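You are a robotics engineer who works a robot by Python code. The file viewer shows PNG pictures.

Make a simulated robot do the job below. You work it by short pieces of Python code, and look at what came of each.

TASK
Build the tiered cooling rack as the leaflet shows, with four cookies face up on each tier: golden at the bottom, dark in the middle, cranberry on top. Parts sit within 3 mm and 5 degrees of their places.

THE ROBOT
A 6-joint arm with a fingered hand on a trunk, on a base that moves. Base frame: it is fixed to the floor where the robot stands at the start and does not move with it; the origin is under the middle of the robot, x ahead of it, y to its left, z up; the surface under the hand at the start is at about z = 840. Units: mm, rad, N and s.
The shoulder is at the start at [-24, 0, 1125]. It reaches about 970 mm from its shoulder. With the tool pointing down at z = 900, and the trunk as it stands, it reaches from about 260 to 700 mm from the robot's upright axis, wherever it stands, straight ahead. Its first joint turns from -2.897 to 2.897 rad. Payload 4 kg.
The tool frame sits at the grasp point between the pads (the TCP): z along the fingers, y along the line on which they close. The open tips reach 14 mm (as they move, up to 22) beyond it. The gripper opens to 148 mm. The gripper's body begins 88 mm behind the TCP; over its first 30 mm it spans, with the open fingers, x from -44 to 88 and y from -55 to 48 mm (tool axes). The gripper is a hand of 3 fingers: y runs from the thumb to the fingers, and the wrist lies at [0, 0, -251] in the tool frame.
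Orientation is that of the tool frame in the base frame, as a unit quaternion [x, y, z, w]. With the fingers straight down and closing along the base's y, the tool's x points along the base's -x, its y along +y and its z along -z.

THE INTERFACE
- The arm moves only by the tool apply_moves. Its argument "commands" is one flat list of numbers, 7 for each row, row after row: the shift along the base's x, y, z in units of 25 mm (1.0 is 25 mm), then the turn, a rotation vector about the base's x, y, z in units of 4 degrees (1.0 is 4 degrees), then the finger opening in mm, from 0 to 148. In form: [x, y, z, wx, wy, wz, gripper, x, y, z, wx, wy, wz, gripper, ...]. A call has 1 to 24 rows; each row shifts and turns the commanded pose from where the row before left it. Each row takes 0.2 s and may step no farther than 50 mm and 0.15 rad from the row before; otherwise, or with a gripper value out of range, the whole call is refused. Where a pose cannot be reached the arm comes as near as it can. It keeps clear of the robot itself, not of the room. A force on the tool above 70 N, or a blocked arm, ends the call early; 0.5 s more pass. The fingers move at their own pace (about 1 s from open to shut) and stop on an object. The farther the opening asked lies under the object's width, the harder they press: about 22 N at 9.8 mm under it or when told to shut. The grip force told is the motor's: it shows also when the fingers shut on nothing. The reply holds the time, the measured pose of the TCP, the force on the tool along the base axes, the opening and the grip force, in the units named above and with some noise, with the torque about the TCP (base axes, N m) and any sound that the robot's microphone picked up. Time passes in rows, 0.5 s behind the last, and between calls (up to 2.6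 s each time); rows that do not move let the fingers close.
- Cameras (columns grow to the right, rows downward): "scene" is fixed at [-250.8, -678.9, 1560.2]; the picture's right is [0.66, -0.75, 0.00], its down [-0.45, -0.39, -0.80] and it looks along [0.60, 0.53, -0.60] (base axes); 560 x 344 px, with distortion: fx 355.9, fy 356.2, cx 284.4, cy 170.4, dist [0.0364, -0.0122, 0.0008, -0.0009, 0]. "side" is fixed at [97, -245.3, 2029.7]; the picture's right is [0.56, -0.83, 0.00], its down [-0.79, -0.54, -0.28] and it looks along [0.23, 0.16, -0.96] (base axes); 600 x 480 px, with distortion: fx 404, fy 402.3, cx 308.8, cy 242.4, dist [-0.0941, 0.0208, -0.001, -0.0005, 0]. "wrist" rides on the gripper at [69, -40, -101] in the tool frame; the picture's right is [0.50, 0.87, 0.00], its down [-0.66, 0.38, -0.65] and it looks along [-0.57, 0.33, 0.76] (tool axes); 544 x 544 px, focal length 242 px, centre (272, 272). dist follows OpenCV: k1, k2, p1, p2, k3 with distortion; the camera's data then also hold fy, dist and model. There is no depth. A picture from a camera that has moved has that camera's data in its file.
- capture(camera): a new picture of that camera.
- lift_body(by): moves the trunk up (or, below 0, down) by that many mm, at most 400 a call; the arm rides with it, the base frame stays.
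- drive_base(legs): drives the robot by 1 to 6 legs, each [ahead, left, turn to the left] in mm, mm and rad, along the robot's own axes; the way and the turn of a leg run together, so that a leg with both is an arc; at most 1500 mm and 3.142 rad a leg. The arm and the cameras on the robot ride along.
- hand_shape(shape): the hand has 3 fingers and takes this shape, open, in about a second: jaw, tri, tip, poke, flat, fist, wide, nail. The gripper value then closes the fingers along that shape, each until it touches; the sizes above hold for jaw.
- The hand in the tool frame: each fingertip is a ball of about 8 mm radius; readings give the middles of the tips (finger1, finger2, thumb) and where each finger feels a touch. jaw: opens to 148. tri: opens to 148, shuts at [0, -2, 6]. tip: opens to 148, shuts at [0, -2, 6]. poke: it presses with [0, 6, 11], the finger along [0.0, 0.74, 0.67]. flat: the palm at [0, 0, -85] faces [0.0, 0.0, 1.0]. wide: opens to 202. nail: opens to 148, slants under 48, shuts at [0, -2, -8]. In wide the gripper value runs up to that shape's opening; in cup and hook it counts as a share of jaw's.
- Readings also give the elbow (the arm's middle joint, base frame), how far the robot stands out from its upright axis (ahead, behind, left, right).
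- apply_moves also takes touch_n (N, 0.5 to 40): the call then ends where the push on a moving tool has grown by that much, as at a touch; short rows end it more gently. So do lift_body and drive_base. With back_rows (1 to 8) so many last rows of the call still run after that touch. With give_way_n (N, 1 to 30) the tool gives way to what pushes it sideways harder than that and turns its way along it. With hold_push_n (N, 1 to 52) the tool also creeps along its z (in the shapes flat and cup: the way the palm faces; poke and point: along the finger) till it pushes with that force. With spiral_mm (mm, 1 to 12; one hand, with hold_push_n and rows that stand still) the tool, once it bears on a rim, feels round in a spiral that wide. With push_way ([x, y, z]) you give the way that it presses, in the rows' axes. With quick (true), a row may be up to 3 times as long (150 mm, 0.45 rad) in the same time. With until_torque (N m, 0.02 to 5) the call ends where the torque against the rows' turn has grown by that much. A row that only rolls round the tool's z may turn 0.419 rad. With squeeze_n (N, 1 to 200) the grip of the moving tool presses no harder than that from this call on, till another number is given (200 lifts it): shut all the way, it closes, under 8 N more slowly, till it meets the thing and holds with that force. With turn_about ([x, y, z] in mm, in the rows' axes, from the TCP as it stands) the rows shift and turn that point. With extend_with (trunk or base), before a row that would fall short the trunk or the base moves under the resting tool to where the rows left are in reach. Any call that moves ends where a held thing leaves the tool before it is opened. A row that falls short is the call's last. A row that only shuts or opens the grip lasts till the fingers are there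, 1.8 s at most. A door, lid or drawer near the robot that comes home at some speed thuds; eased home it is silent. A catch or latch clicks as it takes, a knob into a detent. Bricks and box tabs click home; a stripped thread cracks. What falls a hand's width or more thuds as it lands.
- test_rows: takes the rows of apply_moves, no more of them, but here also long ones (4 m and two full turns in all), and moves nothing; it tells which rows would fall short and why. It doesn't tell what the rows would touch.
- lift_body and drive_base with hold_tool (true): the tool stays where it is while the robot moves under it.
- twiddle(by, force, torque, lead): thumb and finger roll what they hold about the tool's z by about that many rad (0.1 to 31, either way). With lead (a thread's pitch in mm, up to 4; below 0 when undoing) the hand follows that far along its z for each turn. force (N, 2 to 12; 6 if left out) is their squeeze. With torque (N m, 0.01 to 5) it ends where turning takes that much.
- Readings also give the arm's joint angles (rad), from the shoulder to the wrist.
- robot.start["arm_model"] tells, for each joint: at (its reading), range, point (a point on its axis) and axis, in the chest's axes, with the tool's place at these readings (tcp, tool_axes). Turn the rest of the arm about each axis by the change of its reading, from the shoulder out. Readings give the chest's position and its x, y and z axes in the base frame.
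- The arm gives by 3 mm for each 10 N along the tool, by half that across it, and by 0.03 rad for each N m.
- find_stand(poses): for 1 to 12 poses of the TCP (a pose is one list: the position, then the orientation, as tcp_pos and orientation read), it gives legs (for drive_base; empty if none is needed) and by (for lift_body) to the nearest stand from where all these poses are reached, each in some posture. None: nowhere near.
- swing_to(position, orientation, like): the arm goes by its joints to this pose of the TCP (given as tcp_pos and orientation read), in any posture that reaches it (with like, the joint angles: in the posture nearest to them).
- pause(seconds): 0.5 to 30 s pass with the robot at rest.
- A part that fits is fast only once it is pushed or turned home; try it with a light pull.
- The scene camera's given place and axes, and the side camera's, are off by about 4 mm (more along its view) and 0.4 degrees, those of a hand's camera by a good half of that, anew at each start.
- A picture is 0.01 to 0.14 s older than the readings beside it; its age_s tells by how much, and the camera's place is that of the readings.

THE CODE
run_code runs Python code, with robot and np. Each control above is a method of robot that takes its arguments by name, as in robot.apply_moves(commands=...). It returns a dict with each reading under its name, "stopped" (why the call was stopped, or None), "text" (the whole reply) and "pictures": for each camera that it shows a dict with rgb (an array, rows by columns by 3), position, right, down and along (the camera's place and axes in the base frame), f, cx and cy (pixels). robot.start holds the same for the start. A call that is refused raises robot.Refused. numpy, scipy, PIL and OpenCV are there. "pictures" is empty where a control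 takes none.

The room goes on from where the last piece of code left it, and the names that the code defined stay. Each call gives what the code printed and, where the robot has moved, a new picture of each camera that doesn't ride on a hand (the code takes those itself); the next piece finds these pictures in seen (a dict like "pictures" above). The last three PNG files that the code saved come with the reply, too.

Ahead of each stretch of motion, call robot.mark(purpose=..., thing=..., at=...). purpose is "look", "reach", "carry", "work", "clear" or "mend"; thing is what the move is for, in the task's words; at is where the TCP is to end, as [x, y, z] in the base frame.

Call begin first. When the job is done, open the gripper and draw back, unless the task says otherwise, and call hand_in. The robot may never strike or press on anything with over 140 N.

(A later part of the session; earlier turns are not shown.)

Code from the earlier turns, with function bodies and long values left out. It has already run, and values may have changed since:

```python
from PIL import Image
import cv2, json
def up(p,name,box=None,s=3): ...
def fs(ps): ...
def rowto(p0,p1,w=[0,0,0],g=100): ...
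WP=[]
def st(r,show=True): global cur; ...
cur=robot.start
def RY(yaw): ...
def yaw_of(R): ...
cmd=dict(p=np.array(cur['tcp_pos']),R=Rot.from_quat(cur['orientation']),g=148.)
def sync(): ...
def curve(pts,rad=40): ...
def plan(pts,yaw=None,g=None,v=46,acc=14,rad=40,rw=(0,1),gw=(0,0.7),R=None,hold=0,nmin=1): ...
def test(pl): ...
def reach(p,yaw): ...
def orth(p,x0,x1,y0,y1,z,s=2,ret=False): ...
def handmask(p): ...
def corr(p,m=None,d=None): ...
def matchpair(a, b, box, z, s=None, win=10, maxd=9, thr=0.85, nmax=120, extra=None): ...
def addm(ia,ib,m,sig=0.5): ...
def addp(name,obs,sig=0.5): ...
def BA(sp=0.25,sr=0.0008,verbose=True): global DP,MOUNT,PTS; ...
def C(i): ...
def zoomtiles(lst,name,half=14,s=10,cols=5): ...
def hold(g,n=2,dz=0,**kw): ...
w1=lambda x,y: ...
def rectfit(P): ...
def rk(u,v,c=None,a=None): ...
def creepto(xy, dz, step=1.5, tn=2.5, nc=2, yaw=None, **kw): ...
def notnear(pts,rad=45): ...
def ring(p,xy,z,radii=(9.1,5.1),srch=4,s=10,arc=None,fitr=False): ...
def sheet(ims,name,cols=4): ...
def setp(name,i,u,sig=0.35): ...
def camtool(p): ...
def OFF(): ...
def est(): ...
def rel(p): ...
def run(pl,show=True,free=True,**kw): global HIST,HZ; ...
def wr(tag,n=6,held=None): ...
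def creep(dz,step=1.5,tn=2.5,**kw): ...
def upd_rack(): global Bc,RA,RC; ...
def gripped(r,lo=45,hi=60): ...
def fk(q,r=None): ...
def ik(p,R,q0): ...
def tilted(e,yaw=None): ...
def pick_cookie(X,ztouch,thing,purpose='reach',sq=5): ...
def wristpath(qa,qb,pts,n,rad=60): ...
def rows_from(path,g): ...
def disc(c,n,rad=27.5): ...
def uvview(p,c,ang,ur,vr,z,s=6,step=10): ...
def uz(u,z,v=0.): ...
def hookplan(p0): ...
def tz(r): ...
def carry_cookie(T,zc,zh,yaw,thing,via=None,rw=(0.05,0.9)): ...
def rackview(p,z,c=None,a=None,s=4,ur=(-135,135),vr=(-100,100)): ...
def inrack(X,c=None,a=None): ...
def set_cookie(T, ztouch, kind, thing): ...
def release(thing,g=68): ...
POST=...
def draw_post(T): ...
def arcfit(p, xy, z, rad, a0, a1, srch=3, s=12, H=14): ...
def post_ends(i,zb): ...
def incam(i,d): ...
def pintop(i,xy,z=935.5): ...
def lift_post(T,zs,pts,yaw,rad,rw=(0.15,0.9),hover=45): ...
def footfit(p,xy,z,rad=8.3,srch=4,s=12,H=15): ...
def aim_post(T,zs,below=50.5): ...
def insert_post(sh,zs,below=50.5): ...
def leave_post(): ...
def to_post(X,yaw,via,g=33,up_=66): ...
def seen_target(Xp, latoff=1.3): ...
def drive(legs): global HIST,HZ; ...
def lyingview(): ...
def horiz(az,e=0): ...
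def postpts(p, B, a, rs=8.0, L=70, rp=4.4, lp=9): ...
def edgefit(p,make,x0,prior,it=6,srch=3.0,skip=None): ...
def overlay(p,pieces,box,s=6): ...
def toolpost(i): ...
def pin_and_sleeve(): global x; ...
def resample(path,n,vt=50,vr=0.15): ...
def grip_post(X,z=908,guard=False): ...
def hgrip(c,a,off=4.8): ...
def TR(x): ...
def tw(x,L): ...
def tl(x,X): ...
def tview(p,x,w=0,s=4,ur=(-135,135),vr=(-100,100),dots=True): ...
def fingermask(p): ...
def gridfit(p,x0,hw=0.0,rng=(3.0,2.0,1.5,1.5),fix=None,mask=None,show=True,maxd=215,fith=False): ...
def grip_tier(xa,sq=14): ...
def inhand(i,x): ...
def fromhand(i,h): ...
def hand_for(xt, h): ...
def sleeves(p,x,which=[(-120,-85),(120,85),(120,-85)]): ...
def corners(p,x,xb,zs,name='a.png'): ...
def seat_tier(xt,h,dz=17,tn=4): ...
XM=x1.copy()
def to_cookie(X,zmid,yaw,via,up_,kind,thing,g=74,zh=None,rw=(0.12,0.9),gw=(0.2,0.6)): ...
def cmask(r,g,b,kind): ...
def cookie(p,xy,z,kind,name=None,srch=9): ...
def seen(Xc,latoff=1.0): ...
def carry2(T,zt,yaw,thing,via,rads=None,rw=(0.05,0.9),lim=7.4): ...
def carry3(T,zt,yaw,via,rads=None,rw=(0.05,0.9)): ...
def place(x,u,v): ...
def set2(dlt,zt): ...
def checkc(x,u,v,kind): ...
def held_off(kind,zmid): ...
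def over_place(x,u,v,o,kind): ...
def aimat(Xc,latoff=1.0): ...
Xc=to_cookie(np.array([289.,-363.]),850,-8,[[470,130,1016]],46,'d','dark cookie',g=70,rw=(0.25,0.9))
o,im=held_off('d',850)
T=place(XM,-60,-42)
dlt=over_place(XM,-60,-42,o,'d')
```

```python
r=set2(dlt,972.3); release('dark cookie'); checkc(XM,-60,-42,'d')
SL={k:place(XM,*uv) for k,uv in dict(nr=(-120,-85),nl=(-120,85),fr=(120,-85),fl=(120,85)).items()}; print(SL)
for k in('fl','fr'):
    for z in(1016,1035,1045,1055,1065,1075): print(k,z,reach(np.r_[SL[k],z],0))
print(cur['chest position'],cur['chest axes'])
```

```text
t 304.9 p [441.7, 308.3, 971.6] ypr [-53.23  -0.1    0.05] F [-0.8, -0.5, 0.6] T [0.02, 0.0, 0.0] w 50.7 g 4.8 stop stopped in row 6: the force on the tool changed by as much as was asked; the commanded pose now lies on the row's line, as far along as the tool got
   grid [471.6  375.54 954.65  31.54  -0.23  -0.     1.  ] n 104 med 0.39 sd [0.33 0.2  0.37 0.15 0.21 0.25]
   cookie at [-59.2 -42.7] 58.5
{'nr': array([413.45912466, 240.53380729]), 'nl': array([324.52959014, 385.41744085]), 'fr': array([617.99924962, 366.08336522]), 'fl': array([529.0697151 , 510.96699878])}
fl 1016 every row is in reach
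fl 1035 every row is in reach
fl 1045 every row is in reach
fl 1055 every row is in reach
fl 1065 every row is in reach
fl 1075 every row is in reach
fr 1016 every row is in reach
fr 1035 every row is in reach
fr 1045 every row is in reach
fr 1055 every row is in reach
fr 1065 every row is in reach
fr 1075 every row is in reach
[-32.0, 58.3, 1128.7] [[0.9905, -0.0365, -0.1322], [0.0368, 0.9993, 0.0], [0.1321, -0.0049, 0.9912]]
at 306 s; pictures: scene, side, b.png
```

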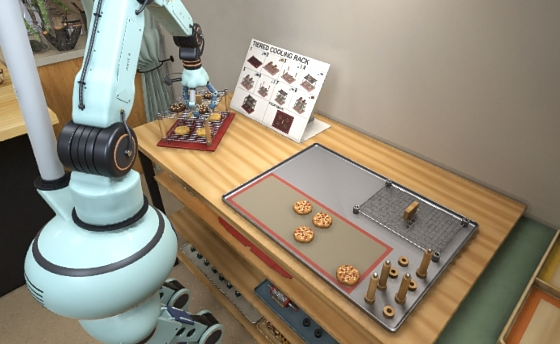

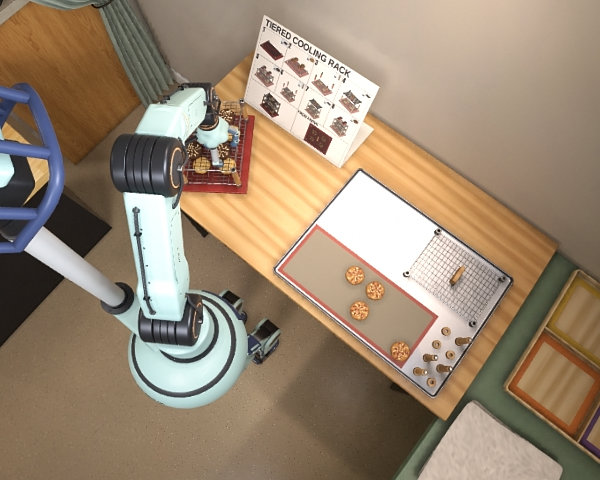

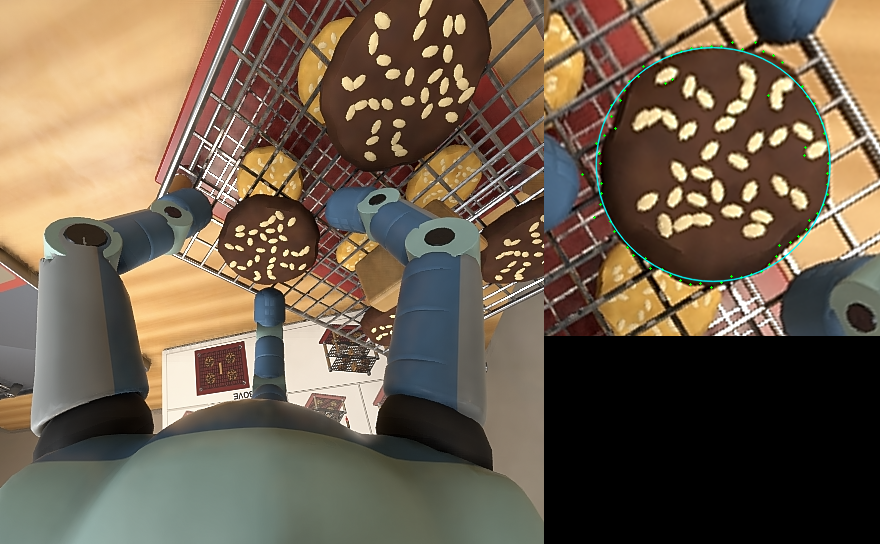

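```python
for j in robot.start['arm_model']['joints'] if isinstance(robot.start['arm_model'],dict) and 'joints' in robot.start['arm_model'] else [robot.start['arm_model']]: print(j)
for z in(1090,1105,1120,1140): print('fl',z,reach(np.r_[SL['fl'],z],0))
for k in [(0,1),(2,1),(2,0),(3,0)]:
    for z in (908,960,1020): print(k,z,reach(np.r_[POST[k],z],-70))
print('tierB',reach([541,-475,885],-5))
```

```text
{'at': [0.34662, -0.14905, 0.0, 1.92213, 0.04747, 1.2439, -1.92981], 'range': [[-2.86234, 2.86234], [-1.46608, 2.05949], [0.0, 0.0], [0.03491, 2.56563], [-2.86234, 2.86234], [-2.00713, 2.00713], [-3.00197, 3.00197]], 'point': [[30.0, 0.0, -167.5], [30.0, 0.0, 0.0], [14.3, 5.7, 111.1], [13.1, 6.1, 375.9], [122.1, -33.3, 390.9], [338.7, -111.5, 343.7], [347.9, -111.5, 274.3]], 'axis': [[0.0, 0.0, -1.0], [0.3398, 0.9405, 0.0], [0.0, 0.0, 0.0], [0.3398, 0.9405, 0.0], [0.9213, -0.3329, -0.2009], [0.3484, 0.9362, 0.0465], [0.1324, -0.0001, -0.9912]], 'slides': [False, False, False, False, False, False, False], 'tcp': [371.8, -111.5, 95.2], 'tool_axes': [[-0.9912, 0.0001, -0.1324], [0.0001, 1.0, -0.0001], [0.1324, -0.0001, -0.9912]]}
fl 1090 would fall short: row 1 (row 1: the arm is stretched; short by 8.0 mm and 0.035 rad; no clear posture reaches 
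fl 1105 would fall short: row 1 (row 1: the arm is stretched; short by 13.0 mm and 0.052 rad; no clear posture reaches
fl 1120 would fall short: row 1 (row 1: the arm is stretched; short by 18.0 mm and 0.052 rad; no clear posture reaches
fl 1140 would fall short: row 1 (row 1: the arm is stretched; short by 26.0 mm and 0.087 rad; no clear posture reaches
(0, 1) 908 would fall short: row 1 (row 1: the arm is stretched; short by 23.0 mm and 0.0 rad; no clear posture reaches t
(0, 1) 960 would fall short: row 1 (row 1: the arm is stretched; short by 29.0 mm and 0.017 rad; no clear posture reaches
(0, 1) 1020 would fall short: row 1 (row 1: the arm is stretched; short by 41.0 mm and 0.017 rad; no clear posture reaches
(2, 1) 908 every row is in reach
(2, 1) 960 every row is in reach
(2, 1) 1020 every row is in reach
(2, 0) 908 every row is in reach
(2, 0) 960 every row is in reach
(2, 0) 1020 every row is in reach
(3, 0) 908 every row is in reach
(3, 0) 960 every row is in reach
(3, 0) 1020 every row is in reach
tierB would fall short: row 1 (row 1: the arm is stretched; short by 49.0 mm and 0.052 rad; no clear posture reaches
at 306 s; pictures: scene, side
```

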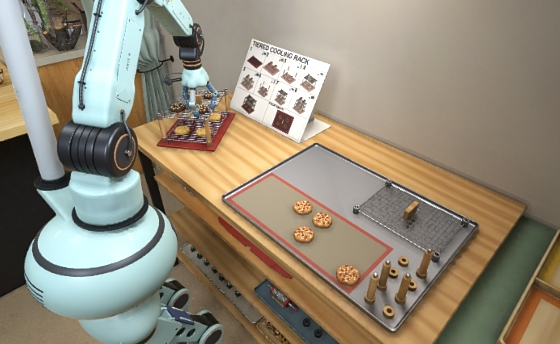

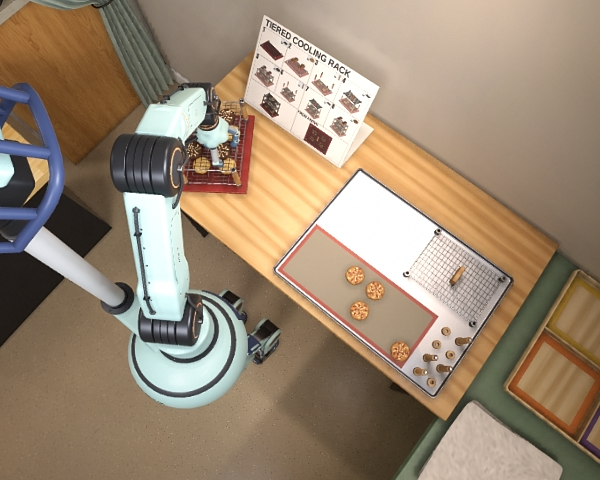

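```python
def foot2(p,xy,z,rad=8.35,srch=3.5,s=12,H=15,amax=88):
    # near silhouette of the post's lower shoulder: wood inside, edge on the arc
    im,uv,P3=orth(p,xy[0]-H,xy[0]+H,xy[1]-H,xy[1]+H,z,s,True)
    L=cv2.GaussianBlur(np.sqrt(im.astype(np.float32)),(0,0),1.5)
    f=np.stack([L.mean(2)*0.6,2*(L[...,0]-L[...,2]),2*(L[...,0]-L[...,1])],-1).astype(np.float32)
    d=p['position'][:2]-np.array(xy[:2]); th=np.arctan2(-d[0],-d[1])+np.radians(np.arange(-amax,amax+1,4)); c_,s_=np.cos(th),np.sin(th)
    def smp(x,r): return cv2.remap(f,(x[0]+r*s*c_).astype(np.float32)[None],(x[1]+r*s*s_).astype(np.float32)[None],cv2.INTER_LINEAR)[0]
    def score(x):
        n=lambda a,b:np.sqrt(np.linalg.norm(smp(x,a)-smp(x,b),axis=1)+0.3)
        return (n(rad+0.45,rad-0.45)-0.7*n(rad-1.6,rad-3.5)).mean()
    g=np.arange(-srch*s,srch*s+1,1.5)+H*s; x=max(((a,b) for a in g for b in g),key=score)
    im=im.copy()
    for a,b in zip(c_[::2],s_[::2]): cv2.circle(im,(int((x[0]+rad*s*a)*8),int((x[1]+rad*s*b)*8)),8,(0,255,0),-1,cv2.LINE_AA,3)
    return np.array([xy[0]+H-x[1]/s,xy[1]+H-x[0]/s,z]),im[12:348,12:348]
ims=[]
for i,k,zseat in [(29,'nl',923),(30,'nl',923),(32,'nl',923),(35,'nr',924),(36,'nr',924),(49,'fl',923),(51,'fl',923),(52,'fl',923)]:
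    p=C(i); t=WP[i]['tcp']; zf=872.5+t[2]-zseat
    b,im=foot2(p,t[:2],zf); b1,_=footfit(p,t[:2],zf); a,im0=arcfit(p,SL[k],872.5,9.05,-80,80,srch=2.5); ims+=[im,im0]
    print(i,WP[i]['tag'],'h',round(t[2]-zseat,1),'foot2',incam(i,b-t),'foot1',incam(i,b1-t),'sleeve',incam(i,a-t),'sleeve-nominal',incam(i,a-np.r_[SL[k],0]),'foot-sleeve',incam(i,b-a))
sheet(ims,'a.png',4)
```

```text
29 post1 over nl h 41.3 foot2 [-0.13  1.62] foot1 [0.37 1.63] sleeve [0.56 0.36] sleeve-nominal [0.12 0.  ] foot-sleeve [-0.69  1.27]
30 post1 at mouth h 16.5 foot2 [-0.26  1.75] foot1 [0.49 1.63] sleeve [0.08 2.33] sleeve-nominal [0.12 0.25] foot-sleeve [-0.34 -0.58]
32 post1 home h 0.2 foot2 [-0.01  1.87] foot1 [0.87 2.5 ] sleeve [0.53 2.43] sleeve-nominal [ 0.38 -0.5 ] foot-sleeve [-0.54 -0.56]
35 post2 over nr h 43.2 foot2 [ 0.12 -0.02] foot1 [ 0.74 -0.12] sleeve [-0.1   1.81] sleeve-nominal [0.72 0.51] foot-sleeve [ 0.22 -1.83]
36 post seated h -0.4 foot2 [ 0.88 -0.78] foot1 [ 1.09 -0.31] sleeve [ 0.16 -1.14] sleeve-nominal [-0.04 -0.25] foot-sleeve [0.73 0.36]
49 post4 over fl h 45.7 foot2 [0.43 1.48] foot1 [1.19 1.04] sleeve [ 1.43 -0.49] sleeve-nominal [0.36 0.37] foot-sleeve [-1.    1.97]
51 post4 at mouth h 9.7 foot2 [1.16 1.49] foot1 [2.01 1.72] sleeve [-0.18  1.52] sleeve-nominal [-0.25 -0.43] foot-sleeve [ 1.34 -0.03]
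52 post seated h 0.0 foot2 [1.63 1.8 ] foot1 [2.29 1.7 ] sleeve [1.05 1.9 ] sleeve-nominal [-0.52  0.59] foot-sleeve [ 0.57 -0.09]
at 306 s; pictures: a.png
```

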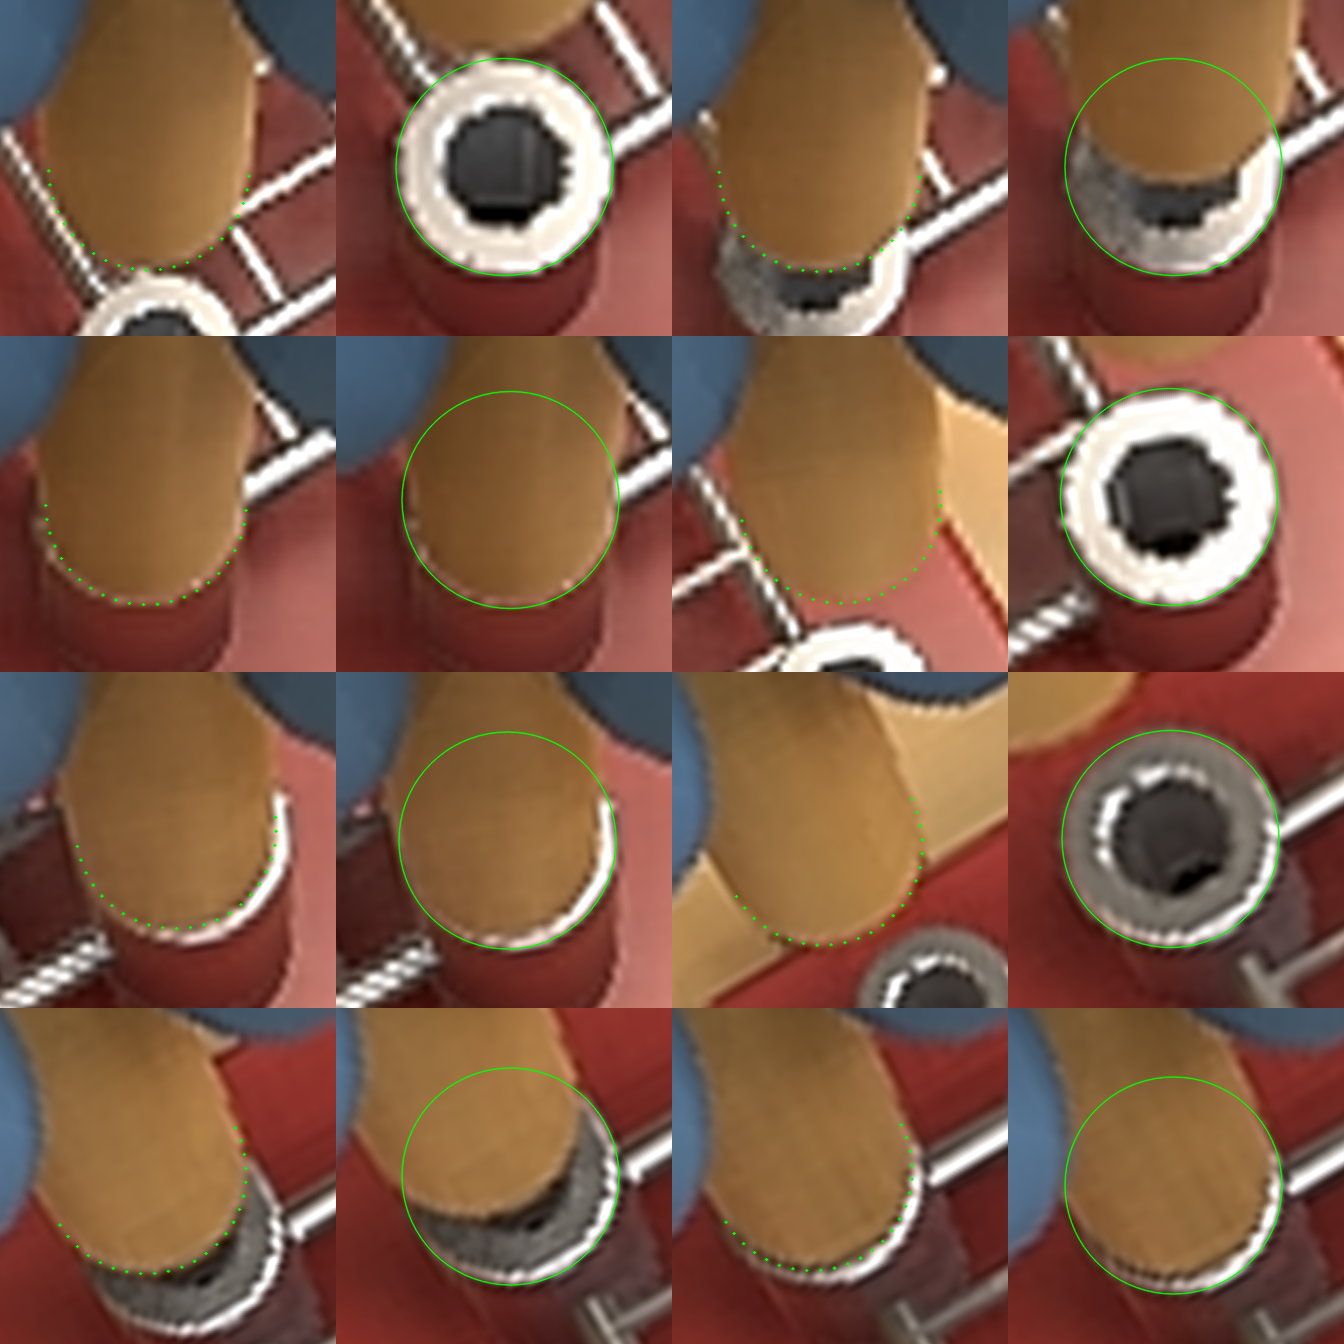

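```python
X=np.array(POST[3,0]); print(X)
Xp=to_post(X,-95,[rel([410,-100,1003])],up_=32)
up(WP[-1],'a.png',(150,100,400,350),3)
```

```text
[ 240.39 -517.9 ]
21 rows: every row is in reach
t 310.4 p [241.2, -519.2, 958.2] ypr [-94.46   0.32  -0.01] F [0.0, 0.0, -0.4] T [-0.02, -0.01, 0.03] w 33.6 g 0.0 stop None
   reading-est [ 0.7 -1.1  0.1]
   post seen at [-0.8  0.4] [-0.2 -0.5]
at 310 s; pictures: scene, side, a.png
```

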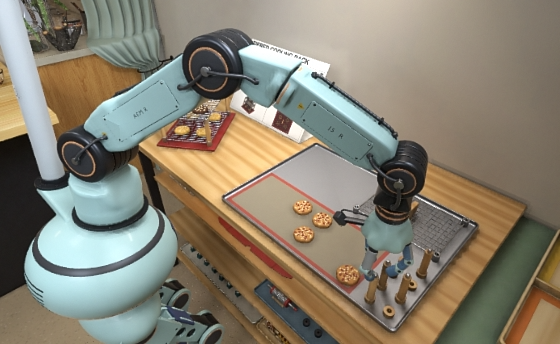

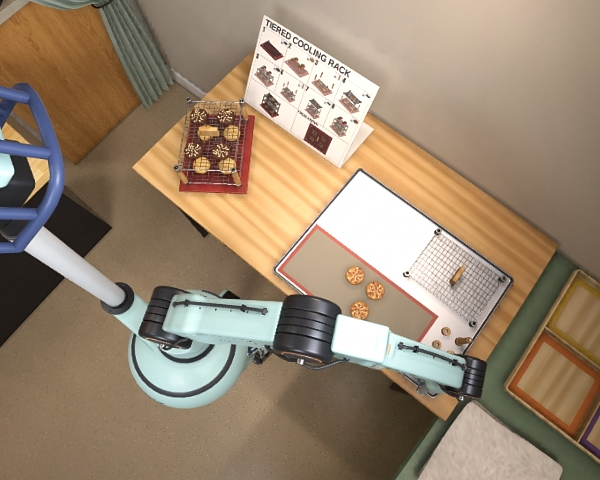

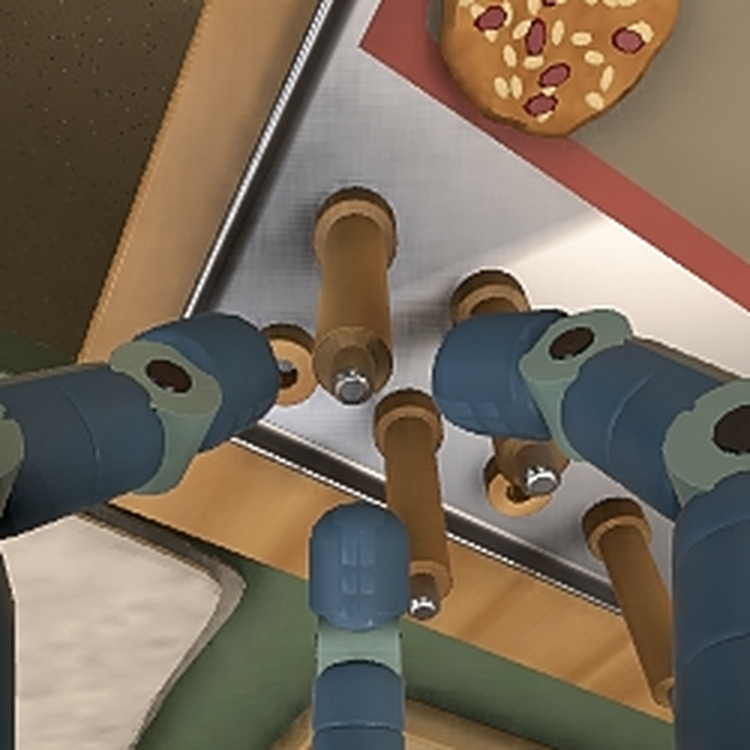

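```python
ZS=965.9
def aim2(T,zs,x=None,below=50.5):
    W=wr('post at mouth',n=10); i=len(WP)-1; p=C(i); t=W['tcp']
    b,im=foot2(p,t[:2],t[2]-below); a,im0=arcfit(p,T,zs,9.05,-80,80,srch=3); a2,u,rr,im1=ring(p,T,zs,radii=(9.05,5.0),srch=3)
    cr=np.array(Image.fromarray(W['rgb']).crop((214,150,326,262)).resize((336,336),Image.LANCZOS))
    sheet([im,im0,im1[:336,:336],cr],'a.png',4)
    print('   h',round(t[2]-zs-below,1),'foot',incam(i,b-t),'arc-nominal',incam(i,a-np.r_[T,0]),'ring-nominal',incam(i,a2-np.r_[T,0]),'shift',(a-b)[:2].round(2),incam(i,a-b)); return (a-b)[:2]
def insert2(sh,zs,below=50.5):
    assert np.linalg.norm(sh)<5; seat=zs+below; g=cmd['g']; h=WP[-1]['tcp'][2]-seat
    robot.mark(purpose='carry',thing='post',at=[float(x) for x in np.r_[est()[:2]+sh,seat]])
    d=np.r_[sh,-max(h-13,0)]; rest=h+d[2]+5; n=int(np.ceil(rest/1.6))
    r=run(([list(d/25)+[0,0,0,g]]+[[0,0,-rest/n/25,0,0,0,g]]*n,cmd['p']+d+[0,0,-rest],cmd['R'],g),touch_n=4); print('   above seat by',round(r['tcp_pos'][2]-seat,1))
    W=wr('post seated'); up(W,'b.png',(200,135,340,320),4)
    return r,(r['stopped'] is not None and abs(r['tcp_pos'][2]-seat)<3)
r=grip_post(seen_target(Xp))
T=SL['fl']; p=cmd['p']
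pl=lift_post(T,ZS,[p+[0,0,68],rel([400,-100,1045]),rel([485,270,1068]),rel([T[0]-2,T[1]-8,1049])],0,[25,200,200,12],hover=16)
r=run(pl); assert not r['stopped'] and gripped(r,10,18)
sh=aim2(T,ZS)
```

```text
correct by [-2.3  0.3]
t 312.6 p [240.0, -518.8, 907.9] ypr [-94.46   0.24  -0.09] F [0.2, 0.2, 0.1] T [0.0, 0.03, 0.0] w 15.8 g 8.2 stop None
   ['touch: [[7.7, 4.4, 5.1], [-7.6, 3.0, 5.5], [0.3, -6.6, 5.1]]']
26 rows: every row is in reach
t 317.9 p [520.7, 486.6, 1050.3] ypr [ 0.57  0.   -0.46] F [0.0, -0.2, -0.4] T [-0.03, -0.02, 0.0] w 15.9 g 8.1 stop None
t 318.6 p [529.4, 511.3, 1032.4] ypr [ 0.34 -0.11 -0.23] F [0.1, -0.7, -0.9] T [0.0, 0.0, -0.01] w 15.9 g 7.8 stop None
   reading-est [ 0.4  0.4 -0. ]
   ['touch: [[7.3, 3.7, 5.4], [-7.5, 5.0, 5.2], [-1.0, -7.7, 5.3]]']
   h 15.9 foot [1.55 2.14] arc-nominal [ 0.35 -1.37] ring-nominal [ 0.35 -1.35] shift [ 0.91 -4.24] [-1.36 -4.11]
at 319 s; pictures: scene, side, a.png
```

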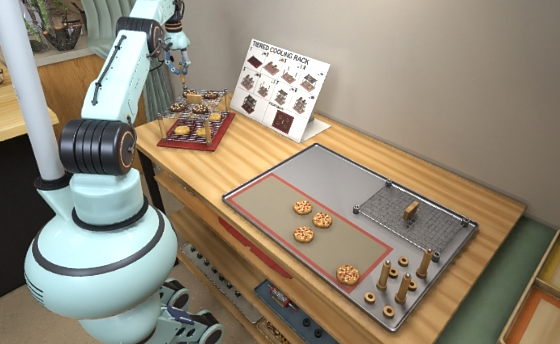

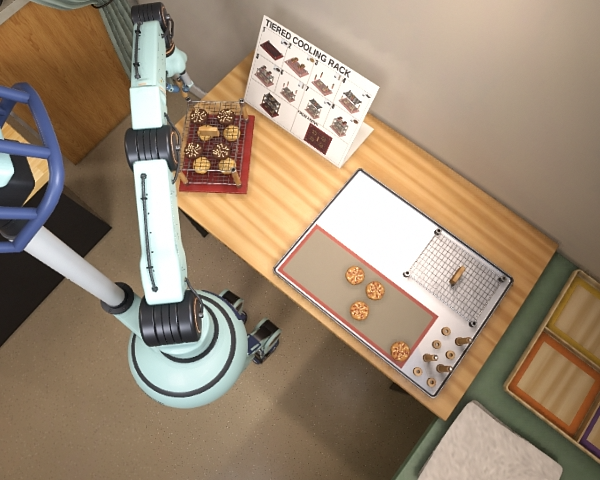

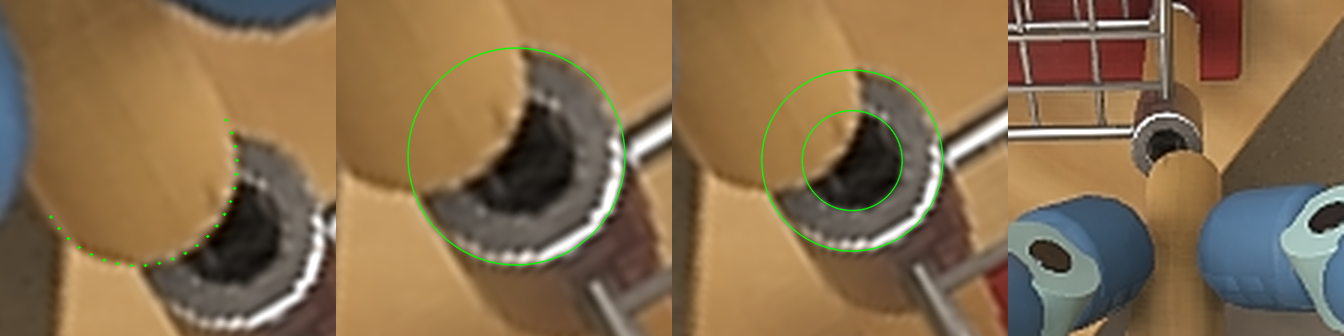

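```python
r,ok=insert2(sh+[-0.1,-0.1],ZS); print(ok)
```

```text
t 321.7 p [530.6, 506.6, 1015.0] ypr [ 0.46 -0.11 -0.12] F [-0.3, -0.2, 0.7] T [0.02, 0.05, 0.02] w 14.7 g 8.2 stop stopped in row 13: the force on the tool changed by as much as was asked; the commanded pose now lies on the row's line, as far along as the tool got
   above seat by -1.4
True
at 322 s; pictures: scene, side, b.png
```

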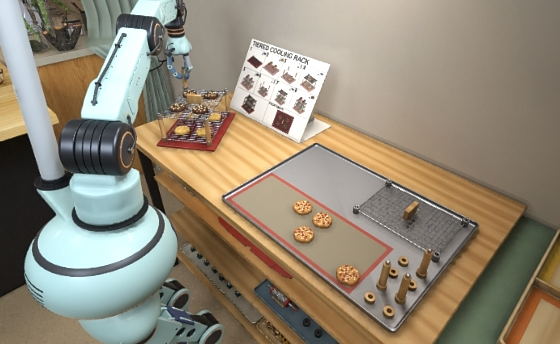

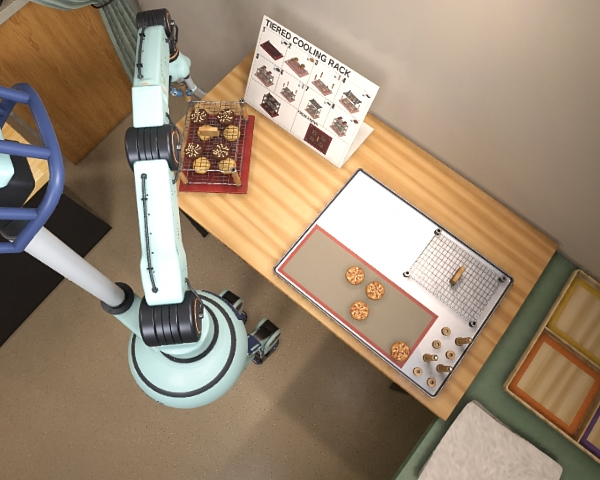

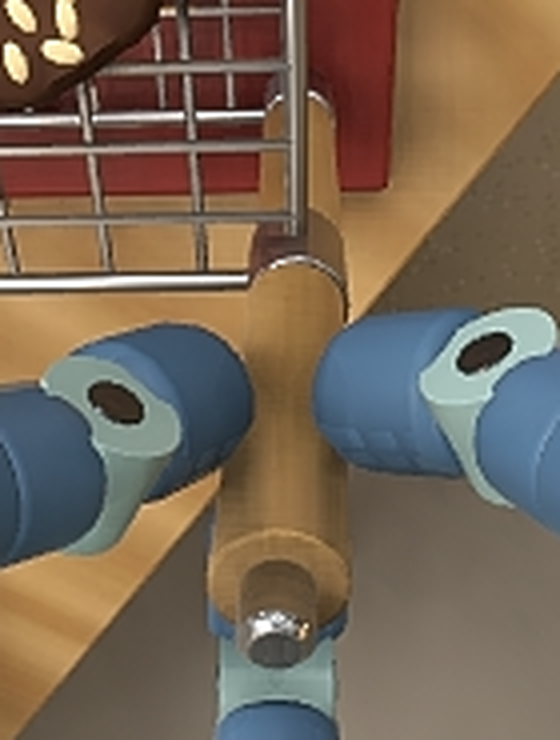

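```python
W=leave_post(); up(W,'b.png',(200,135,340,320),4); print(cur['width'])
def to_post2(X,yaw,pts,rad,g=33,rw=(0.15,0.9)):
    robot.mark(purpose='reach',thing='post',at=[float(X[0]),float(X[1]),908])
    pl=plan(pts+[rel([X[0],X[1],980]),rel([X[0],X[1],958])],yaw=yaw,g=g,rad=rad+[18],rw=rw,gw=(0.2,0.6),v=49.5,acc=17); test(pl); r=run(pl)
    W=wr('over post'); Xp,im=pintop(-1,X); b,im2=arcfit(C(-1),X,925,8.0,-130,130); print('   post seen at',(Xp[:2]-X).round(1),(b[:2]-X).round(1)); up(W,'a.png',(150,100,400,350),3); return Xp[:2]
X=np.array(POST[2,0]); p=cmd['p']
Xp=to_post2(X,-64.5,[p+[0,0,38],p+[-2,-45,58],rel([430,0,1040])],[14,40,200])
```

```text
35.5
26 rows: every row is in reach
t 328.2 p [294.1, -497.2, 983.9] ypr [-63.85  -0.1    0.06] F [0.0, 0.0, -1.0] T [-0.01, -0.03, -0.01] w 32.1 g 0.1 stop None
t 329.1 p [286.8, -521.6, 958.6] ypr [-64.42   0.06   0.1 ] F [-0.1, 0.5, 0.5] T [0.02, -0.02, -0.02] w 32.1 g 0.2 stop None
   reading-est [-1.4  0.2  0.3]
   post seen at [ 1.4 -1.5] [ 0.8 -1.5]
at 329 s; pictures: scene, side, b.png, a.png
```

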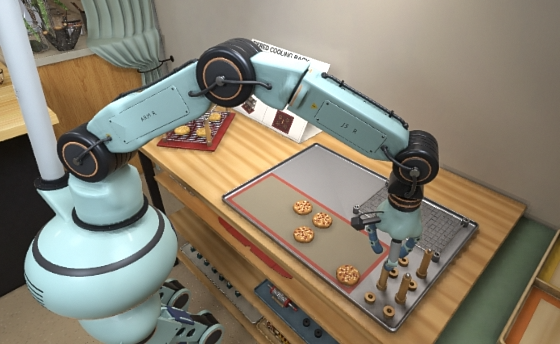

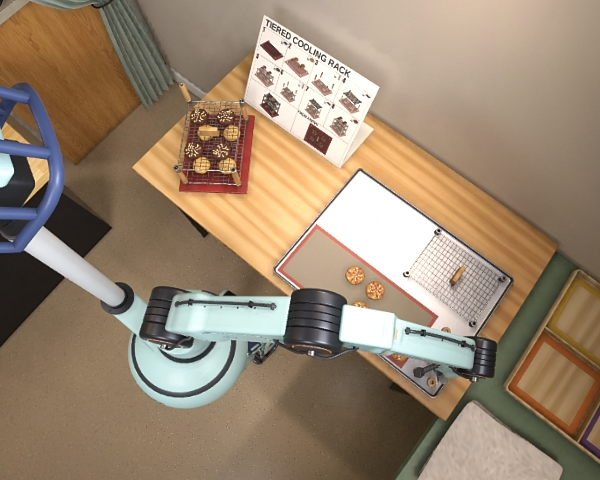

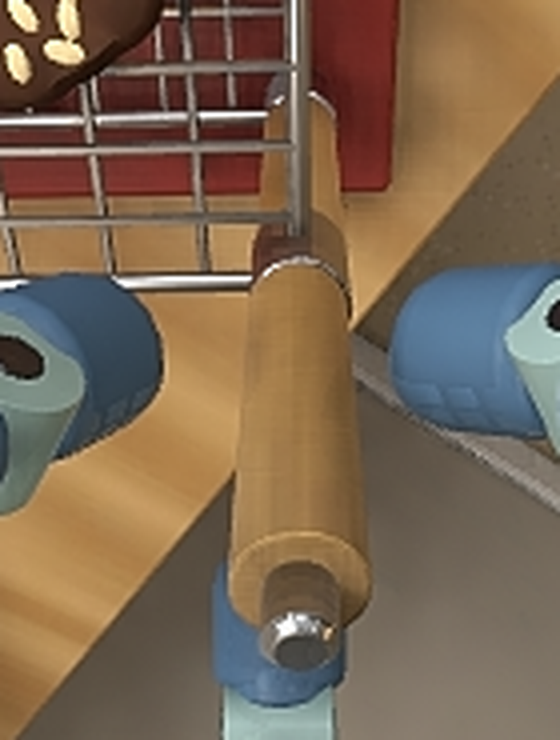

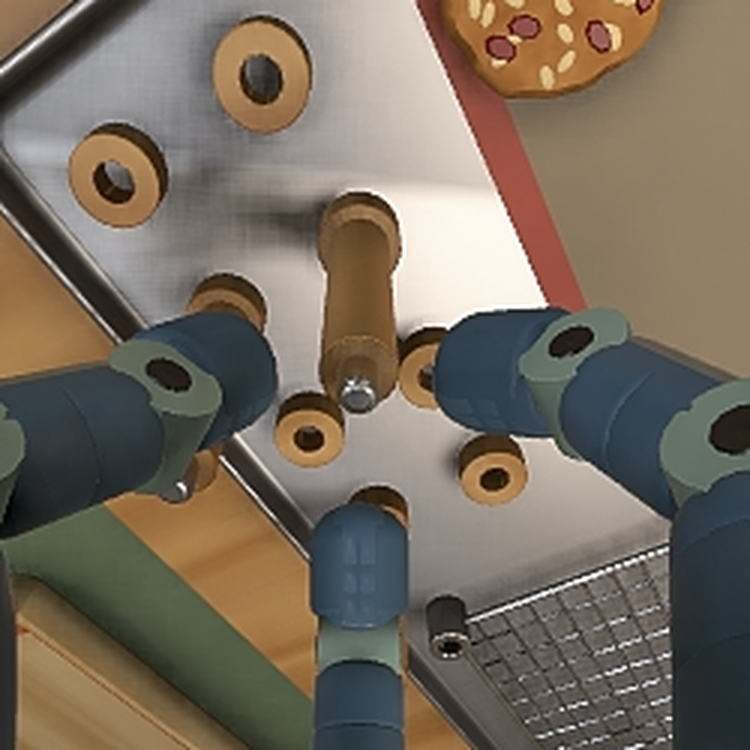

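```python
r=grip_post(seen_target(Xp))
T=SL['fr']; p=cmd['p']; yaw=-25
def lead(yaw,o=(0.8,1.4)):
    a=np.radians(yaw+30); return np.array([o[0]*np.cos(a)-o[1]*np.sin(a),o[0]*np.sin(a)+o[1]*np.cos(a)])
T2=T-lead(yaw)
pl=lift_post(T2,ZS,[p+[0,0,66],rel([470,-100,1040]),rel([T2[0]-3,T2[1]-8,1049])],yaw,[25,200,12],hover=16)
r=run(pl); assert not r['stopped'] and gripped(r,10,18)
sh=aim2(T,ZS)
```

```text
correct by [ 1.5 -2.3]
t 331.6 p [289.5, -523.7, 909.4] ypr [-64.42   0.06   0.1 ] F [0.0, -0.3, -0.5] T [-0.01, 0.02, 0.01] w 10.8 g 8.0 stop None
   ['touch: [[7.3, 4.9, 6.0], [-8.0, 5.3, 6.3], [0.6, -7.3, 5.8]]']
24 rows: every row is in reach
t 336.9 p [616.7, 365.5, 1031.1] ypr [-24.82  -0.11   0.02] F [0.2, -0.3, -1.0] T [0.0, 0.02, 0.0] w 10.9 g 8.3 stop None
   reading-est [-0.6  0.9 -1. ]
   ['touch: [[7.6, 5.0, 6.4], [-7.7, 5.5, 6.5], [0.0, -7.2, 5.9]]']
   h 15.4 foot [-0.2  1.9] arc-nominal [ 1.29 -1.  ] ring-nominal [ 1.33 -0.91] shift [ 2.77 -1.75] [ 2.59 -2.  ]
at 337 s; pictures: scene, side, a.png
```

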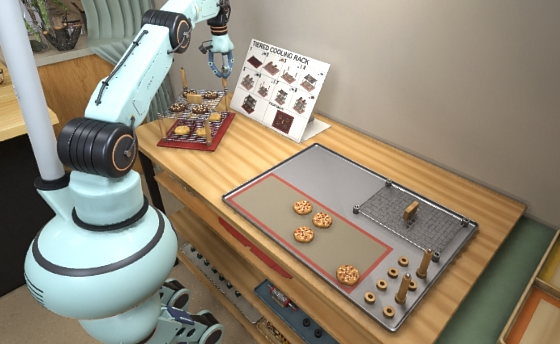

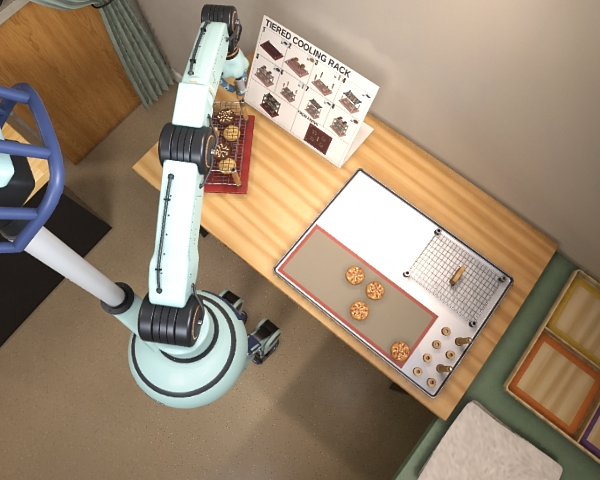

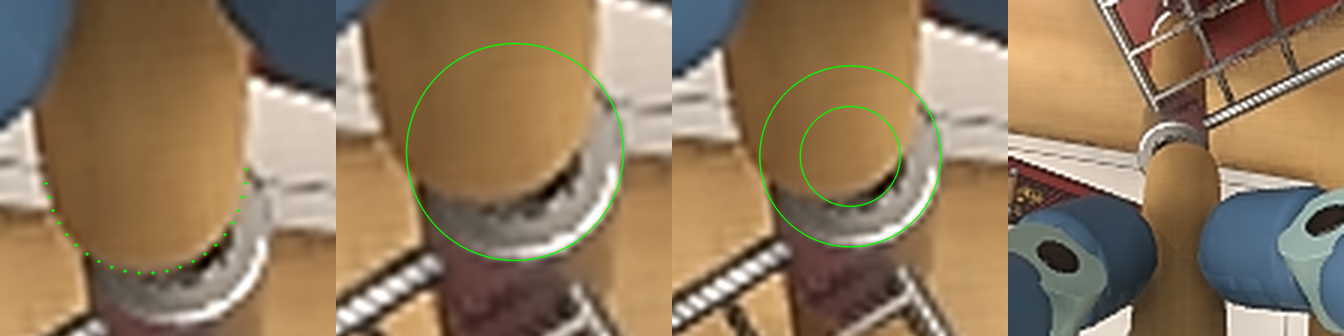

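```python
r,ok=insert2(sh+[-0.2,0],ZS); print(ok)
```

```text
t 340.0 p [618.9, 361.4, 1016.9] ypr [-24.82  -0.2    0.16] F [0.3, 0.2, 1.4] T [0.01, 0.01, -0.02] w 10.7 g 8.2 stop stopped in row 13: the force on the tool changed by as much as was asked; the commanded pose now lies on the row's line, as far along as the tool got
   above seat by 0.5
True
at 340 s; pictures: scene, side, b.png
```

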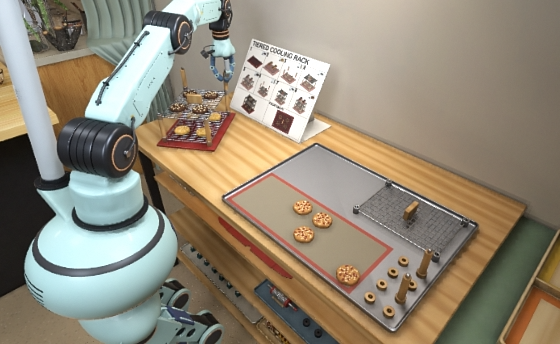

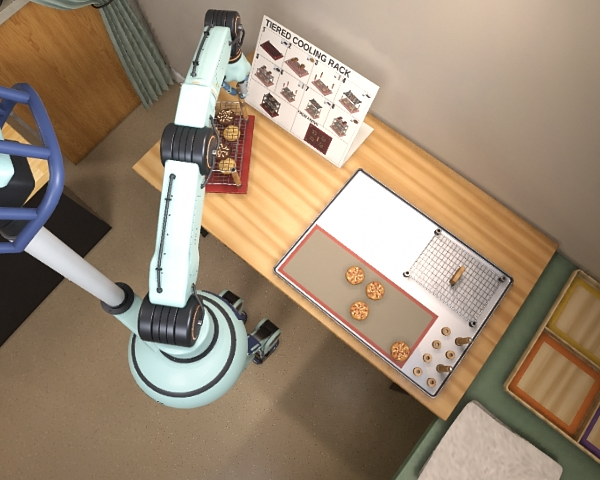

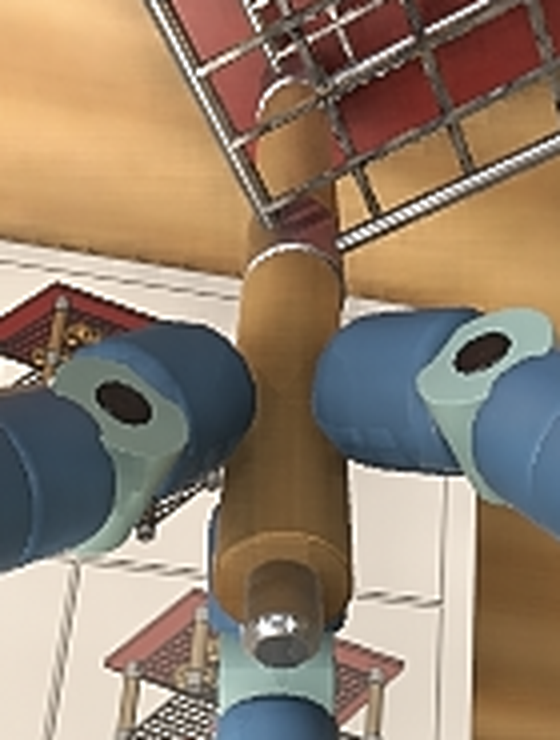

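```python
W=leave_post(); up(W,'b.png',(200,135,340,320),4)
X=np.array(POST[2,1]); p=cmd['p']
robot.mark(purpose='reach',thing='post',at=[float(X[0]),float(X[1]),908])
pl=plan([p+[0,0,38],p+[-20,-42,56],rel([450,-50,1040]),rel([X[0]+12,X[1]+113,1000])],yaw=-50,g=33,rad=[14,40,200],rw=(0.15,0.9),v=49.5,acc=17); test(pl); r=run(pl)
r=drive([[-8,-113,0]]); print(r['text'])
```

```text
22 rows: every row is in reach
t 346.2 p [295.2, -456.3, 1000.3] ypr [-49.69  -0.1    0.05] F [0.4, -0.1, 0.1] T [0.02, 0.0, 0.02] w 33.4 g 0.1 stop None
   reading-est [-1.2  0.3  0.1]
t 348.1 p [282.6, -569.6, 999.9] ypr [-49.69  -0.1    0.05] F [0.2, -0.3, 0.0] T [0.02, -0.03, 0.02] w 33.4 g 0.1 stop None
   base [5.0, -57.2, -0.031] chest [ -46.   -54.4 1129.7] reading-pred [ 0.2 -0.  -0.2]
time_s: 348.1
tcp_pos: [282.6, -569.6, 999.9]
orientation: [0.42, 0.907, 0.0, 0.001]
contact_force: [0.2, -0.3, 0.0]
wrist_torque: [0.02, -0.03, 0.02]
width: 33.4
gripper_force: 0.1
shape: jaw
fingertips: [[22.7, 12.1, 5.6], [-22.3, 12.1, 6.2], [0.4, -24.1, 6.0]]
joint angles: [1.035, 0.641, 0.0, 1.365, 0.127, 1.072, -1.833]
elbow: [141.0, -278.6, 1385.1]
trunk travel left (down, up): [-275.0, 42.0]
robot x, y, heading: [5.0, -57.2, -0.031]
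stands out: [357.0, 278.0, 352.0, 558.0]
chest position: [-46.0, -54.4, 1129.7]
chest axes: [[0.9905, -0.0364, -0.1323], [0.0368, 0.9993, 0.0003], [0.1322, -0.0052, 0.9912]]
stops so far: 1
at 348 s; pictures: scene, side, b.png
```

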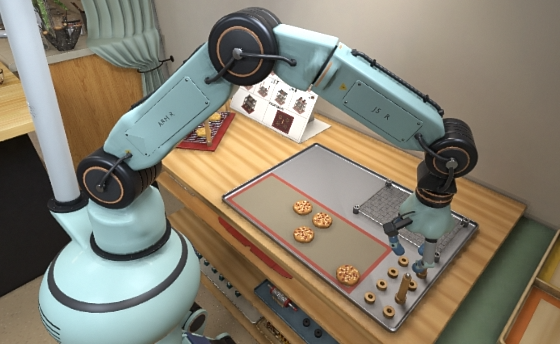

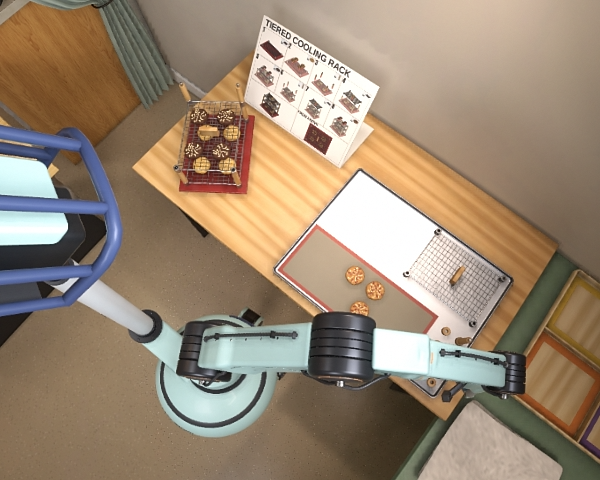

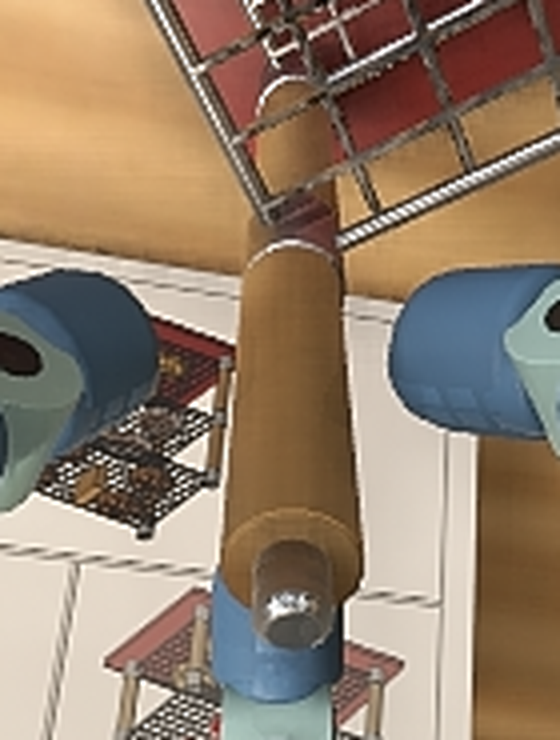

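```python
W=wr('over post',n=8); Xp,im=pintop(-1,X); b,im2=arcfit(C(-1),X,925,8.0,-130,130); print('   post seen at',(Xp[:2]-X).round(1),(b[:2]-X).round(1),W['tcp']); sheet([im[:336,:336],im2],'b.png',2); up(W,'a.png',None,1.6); Xp=Xp[:2]
```

```text
post seen at [ 1.1 -0.5] [ 0.9 -1.4] [ 282.53476535 -569.56119869 1000.06875966]
at 348 s; pictures: b.png, a.png
```

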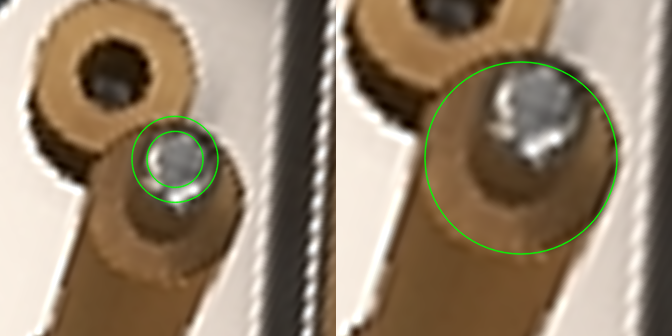

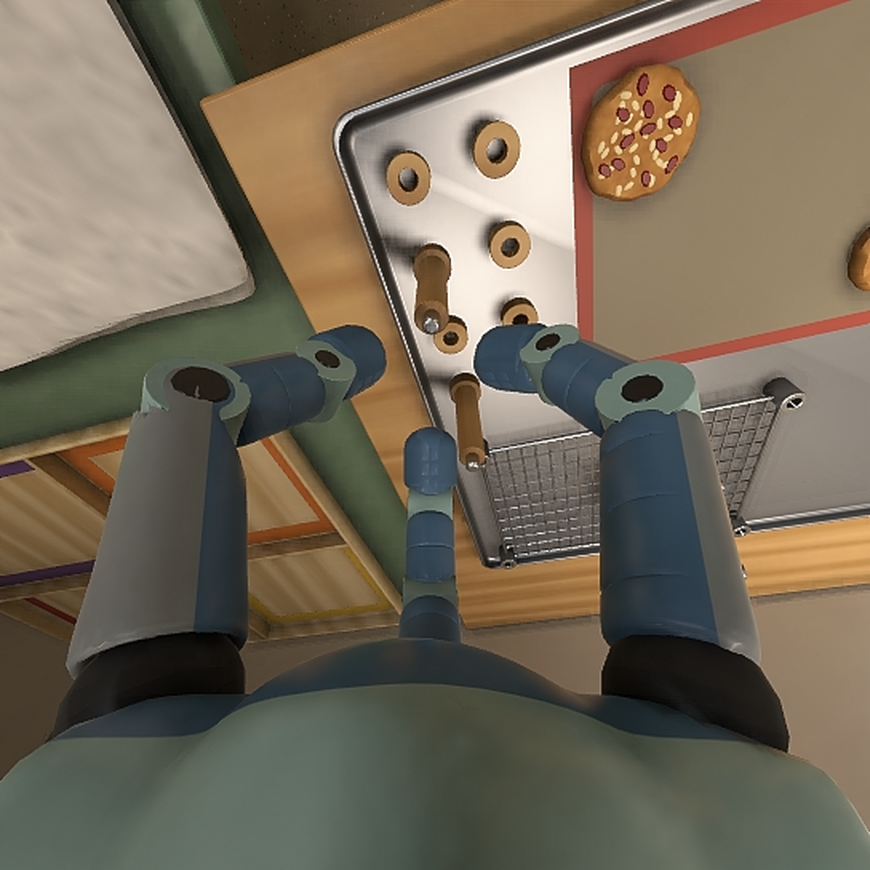

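```python
Xg=seen_target((Xp+b[:2])/2)
robot.mark(purpose='reach',thing='post',at=[float(Xg[0]),float(Xg[1]),908])
run(plan([rel([Xg[0],Xg[1],955]),rel([Xg[0],Xg[1],908])],rad=10,acc=10),show=False); r=hold(6,1,squeeze_n=8); assert gripped(r,9,18)
T=SL['nl']; p=cmd['p']; yaw=-20; T2=T-lead(yaw)
pl=lift_post(T2,ZS,[p+[0,0,66],rel([385,-100,1040]),rel([T2[0]+2,T2[1]-8,1049])],yaw,[25,200,12],hover=16)
r=run(pl); assert not r['stopped'] and gripped(r,9,18)
sh=aim2(T,ZS)
```

```text
correct by [ 2.5 -2.1]
t 350.6 p [284.6, -570.7, 908.2] ypr [-49.69  -0.1    0.05] F [-0.7, 0.0, -0.5] T [0.03, 0.02, 0.04] w 15.2 g 8.3 stop None
   ['touch: [[7.9, 3.8, 4.2], [-6.9, 3.9, 4.7], [-0.4, -7.9, 5.2]]']
24 rows: every row is in reach
t 355.9 p [325.1, 384.6, 1032.6] ypr [-19.92  -0.13  -0.09] F [0.6, -0.4, -0.1] T [0.0, 0.01, -0.01] w 14.4 g 8.2 stop None
   reading-est [0.9 0.6 0.2]
   ['touch: [[8.0, 4.2, 4.8], [-7.0, 3.5, 5.2], [-0.1, -8.2, 4.8]]']
   h 15.9 foot [0.06 1.01] arc-nominal [ 0.43 -0.46] ring-nominal [ 0.58 -0.8 ] shift [ 0.54 -0.01] [ 0.53 -0.11]
at 356 s; pictures: scene, side, a.png
```

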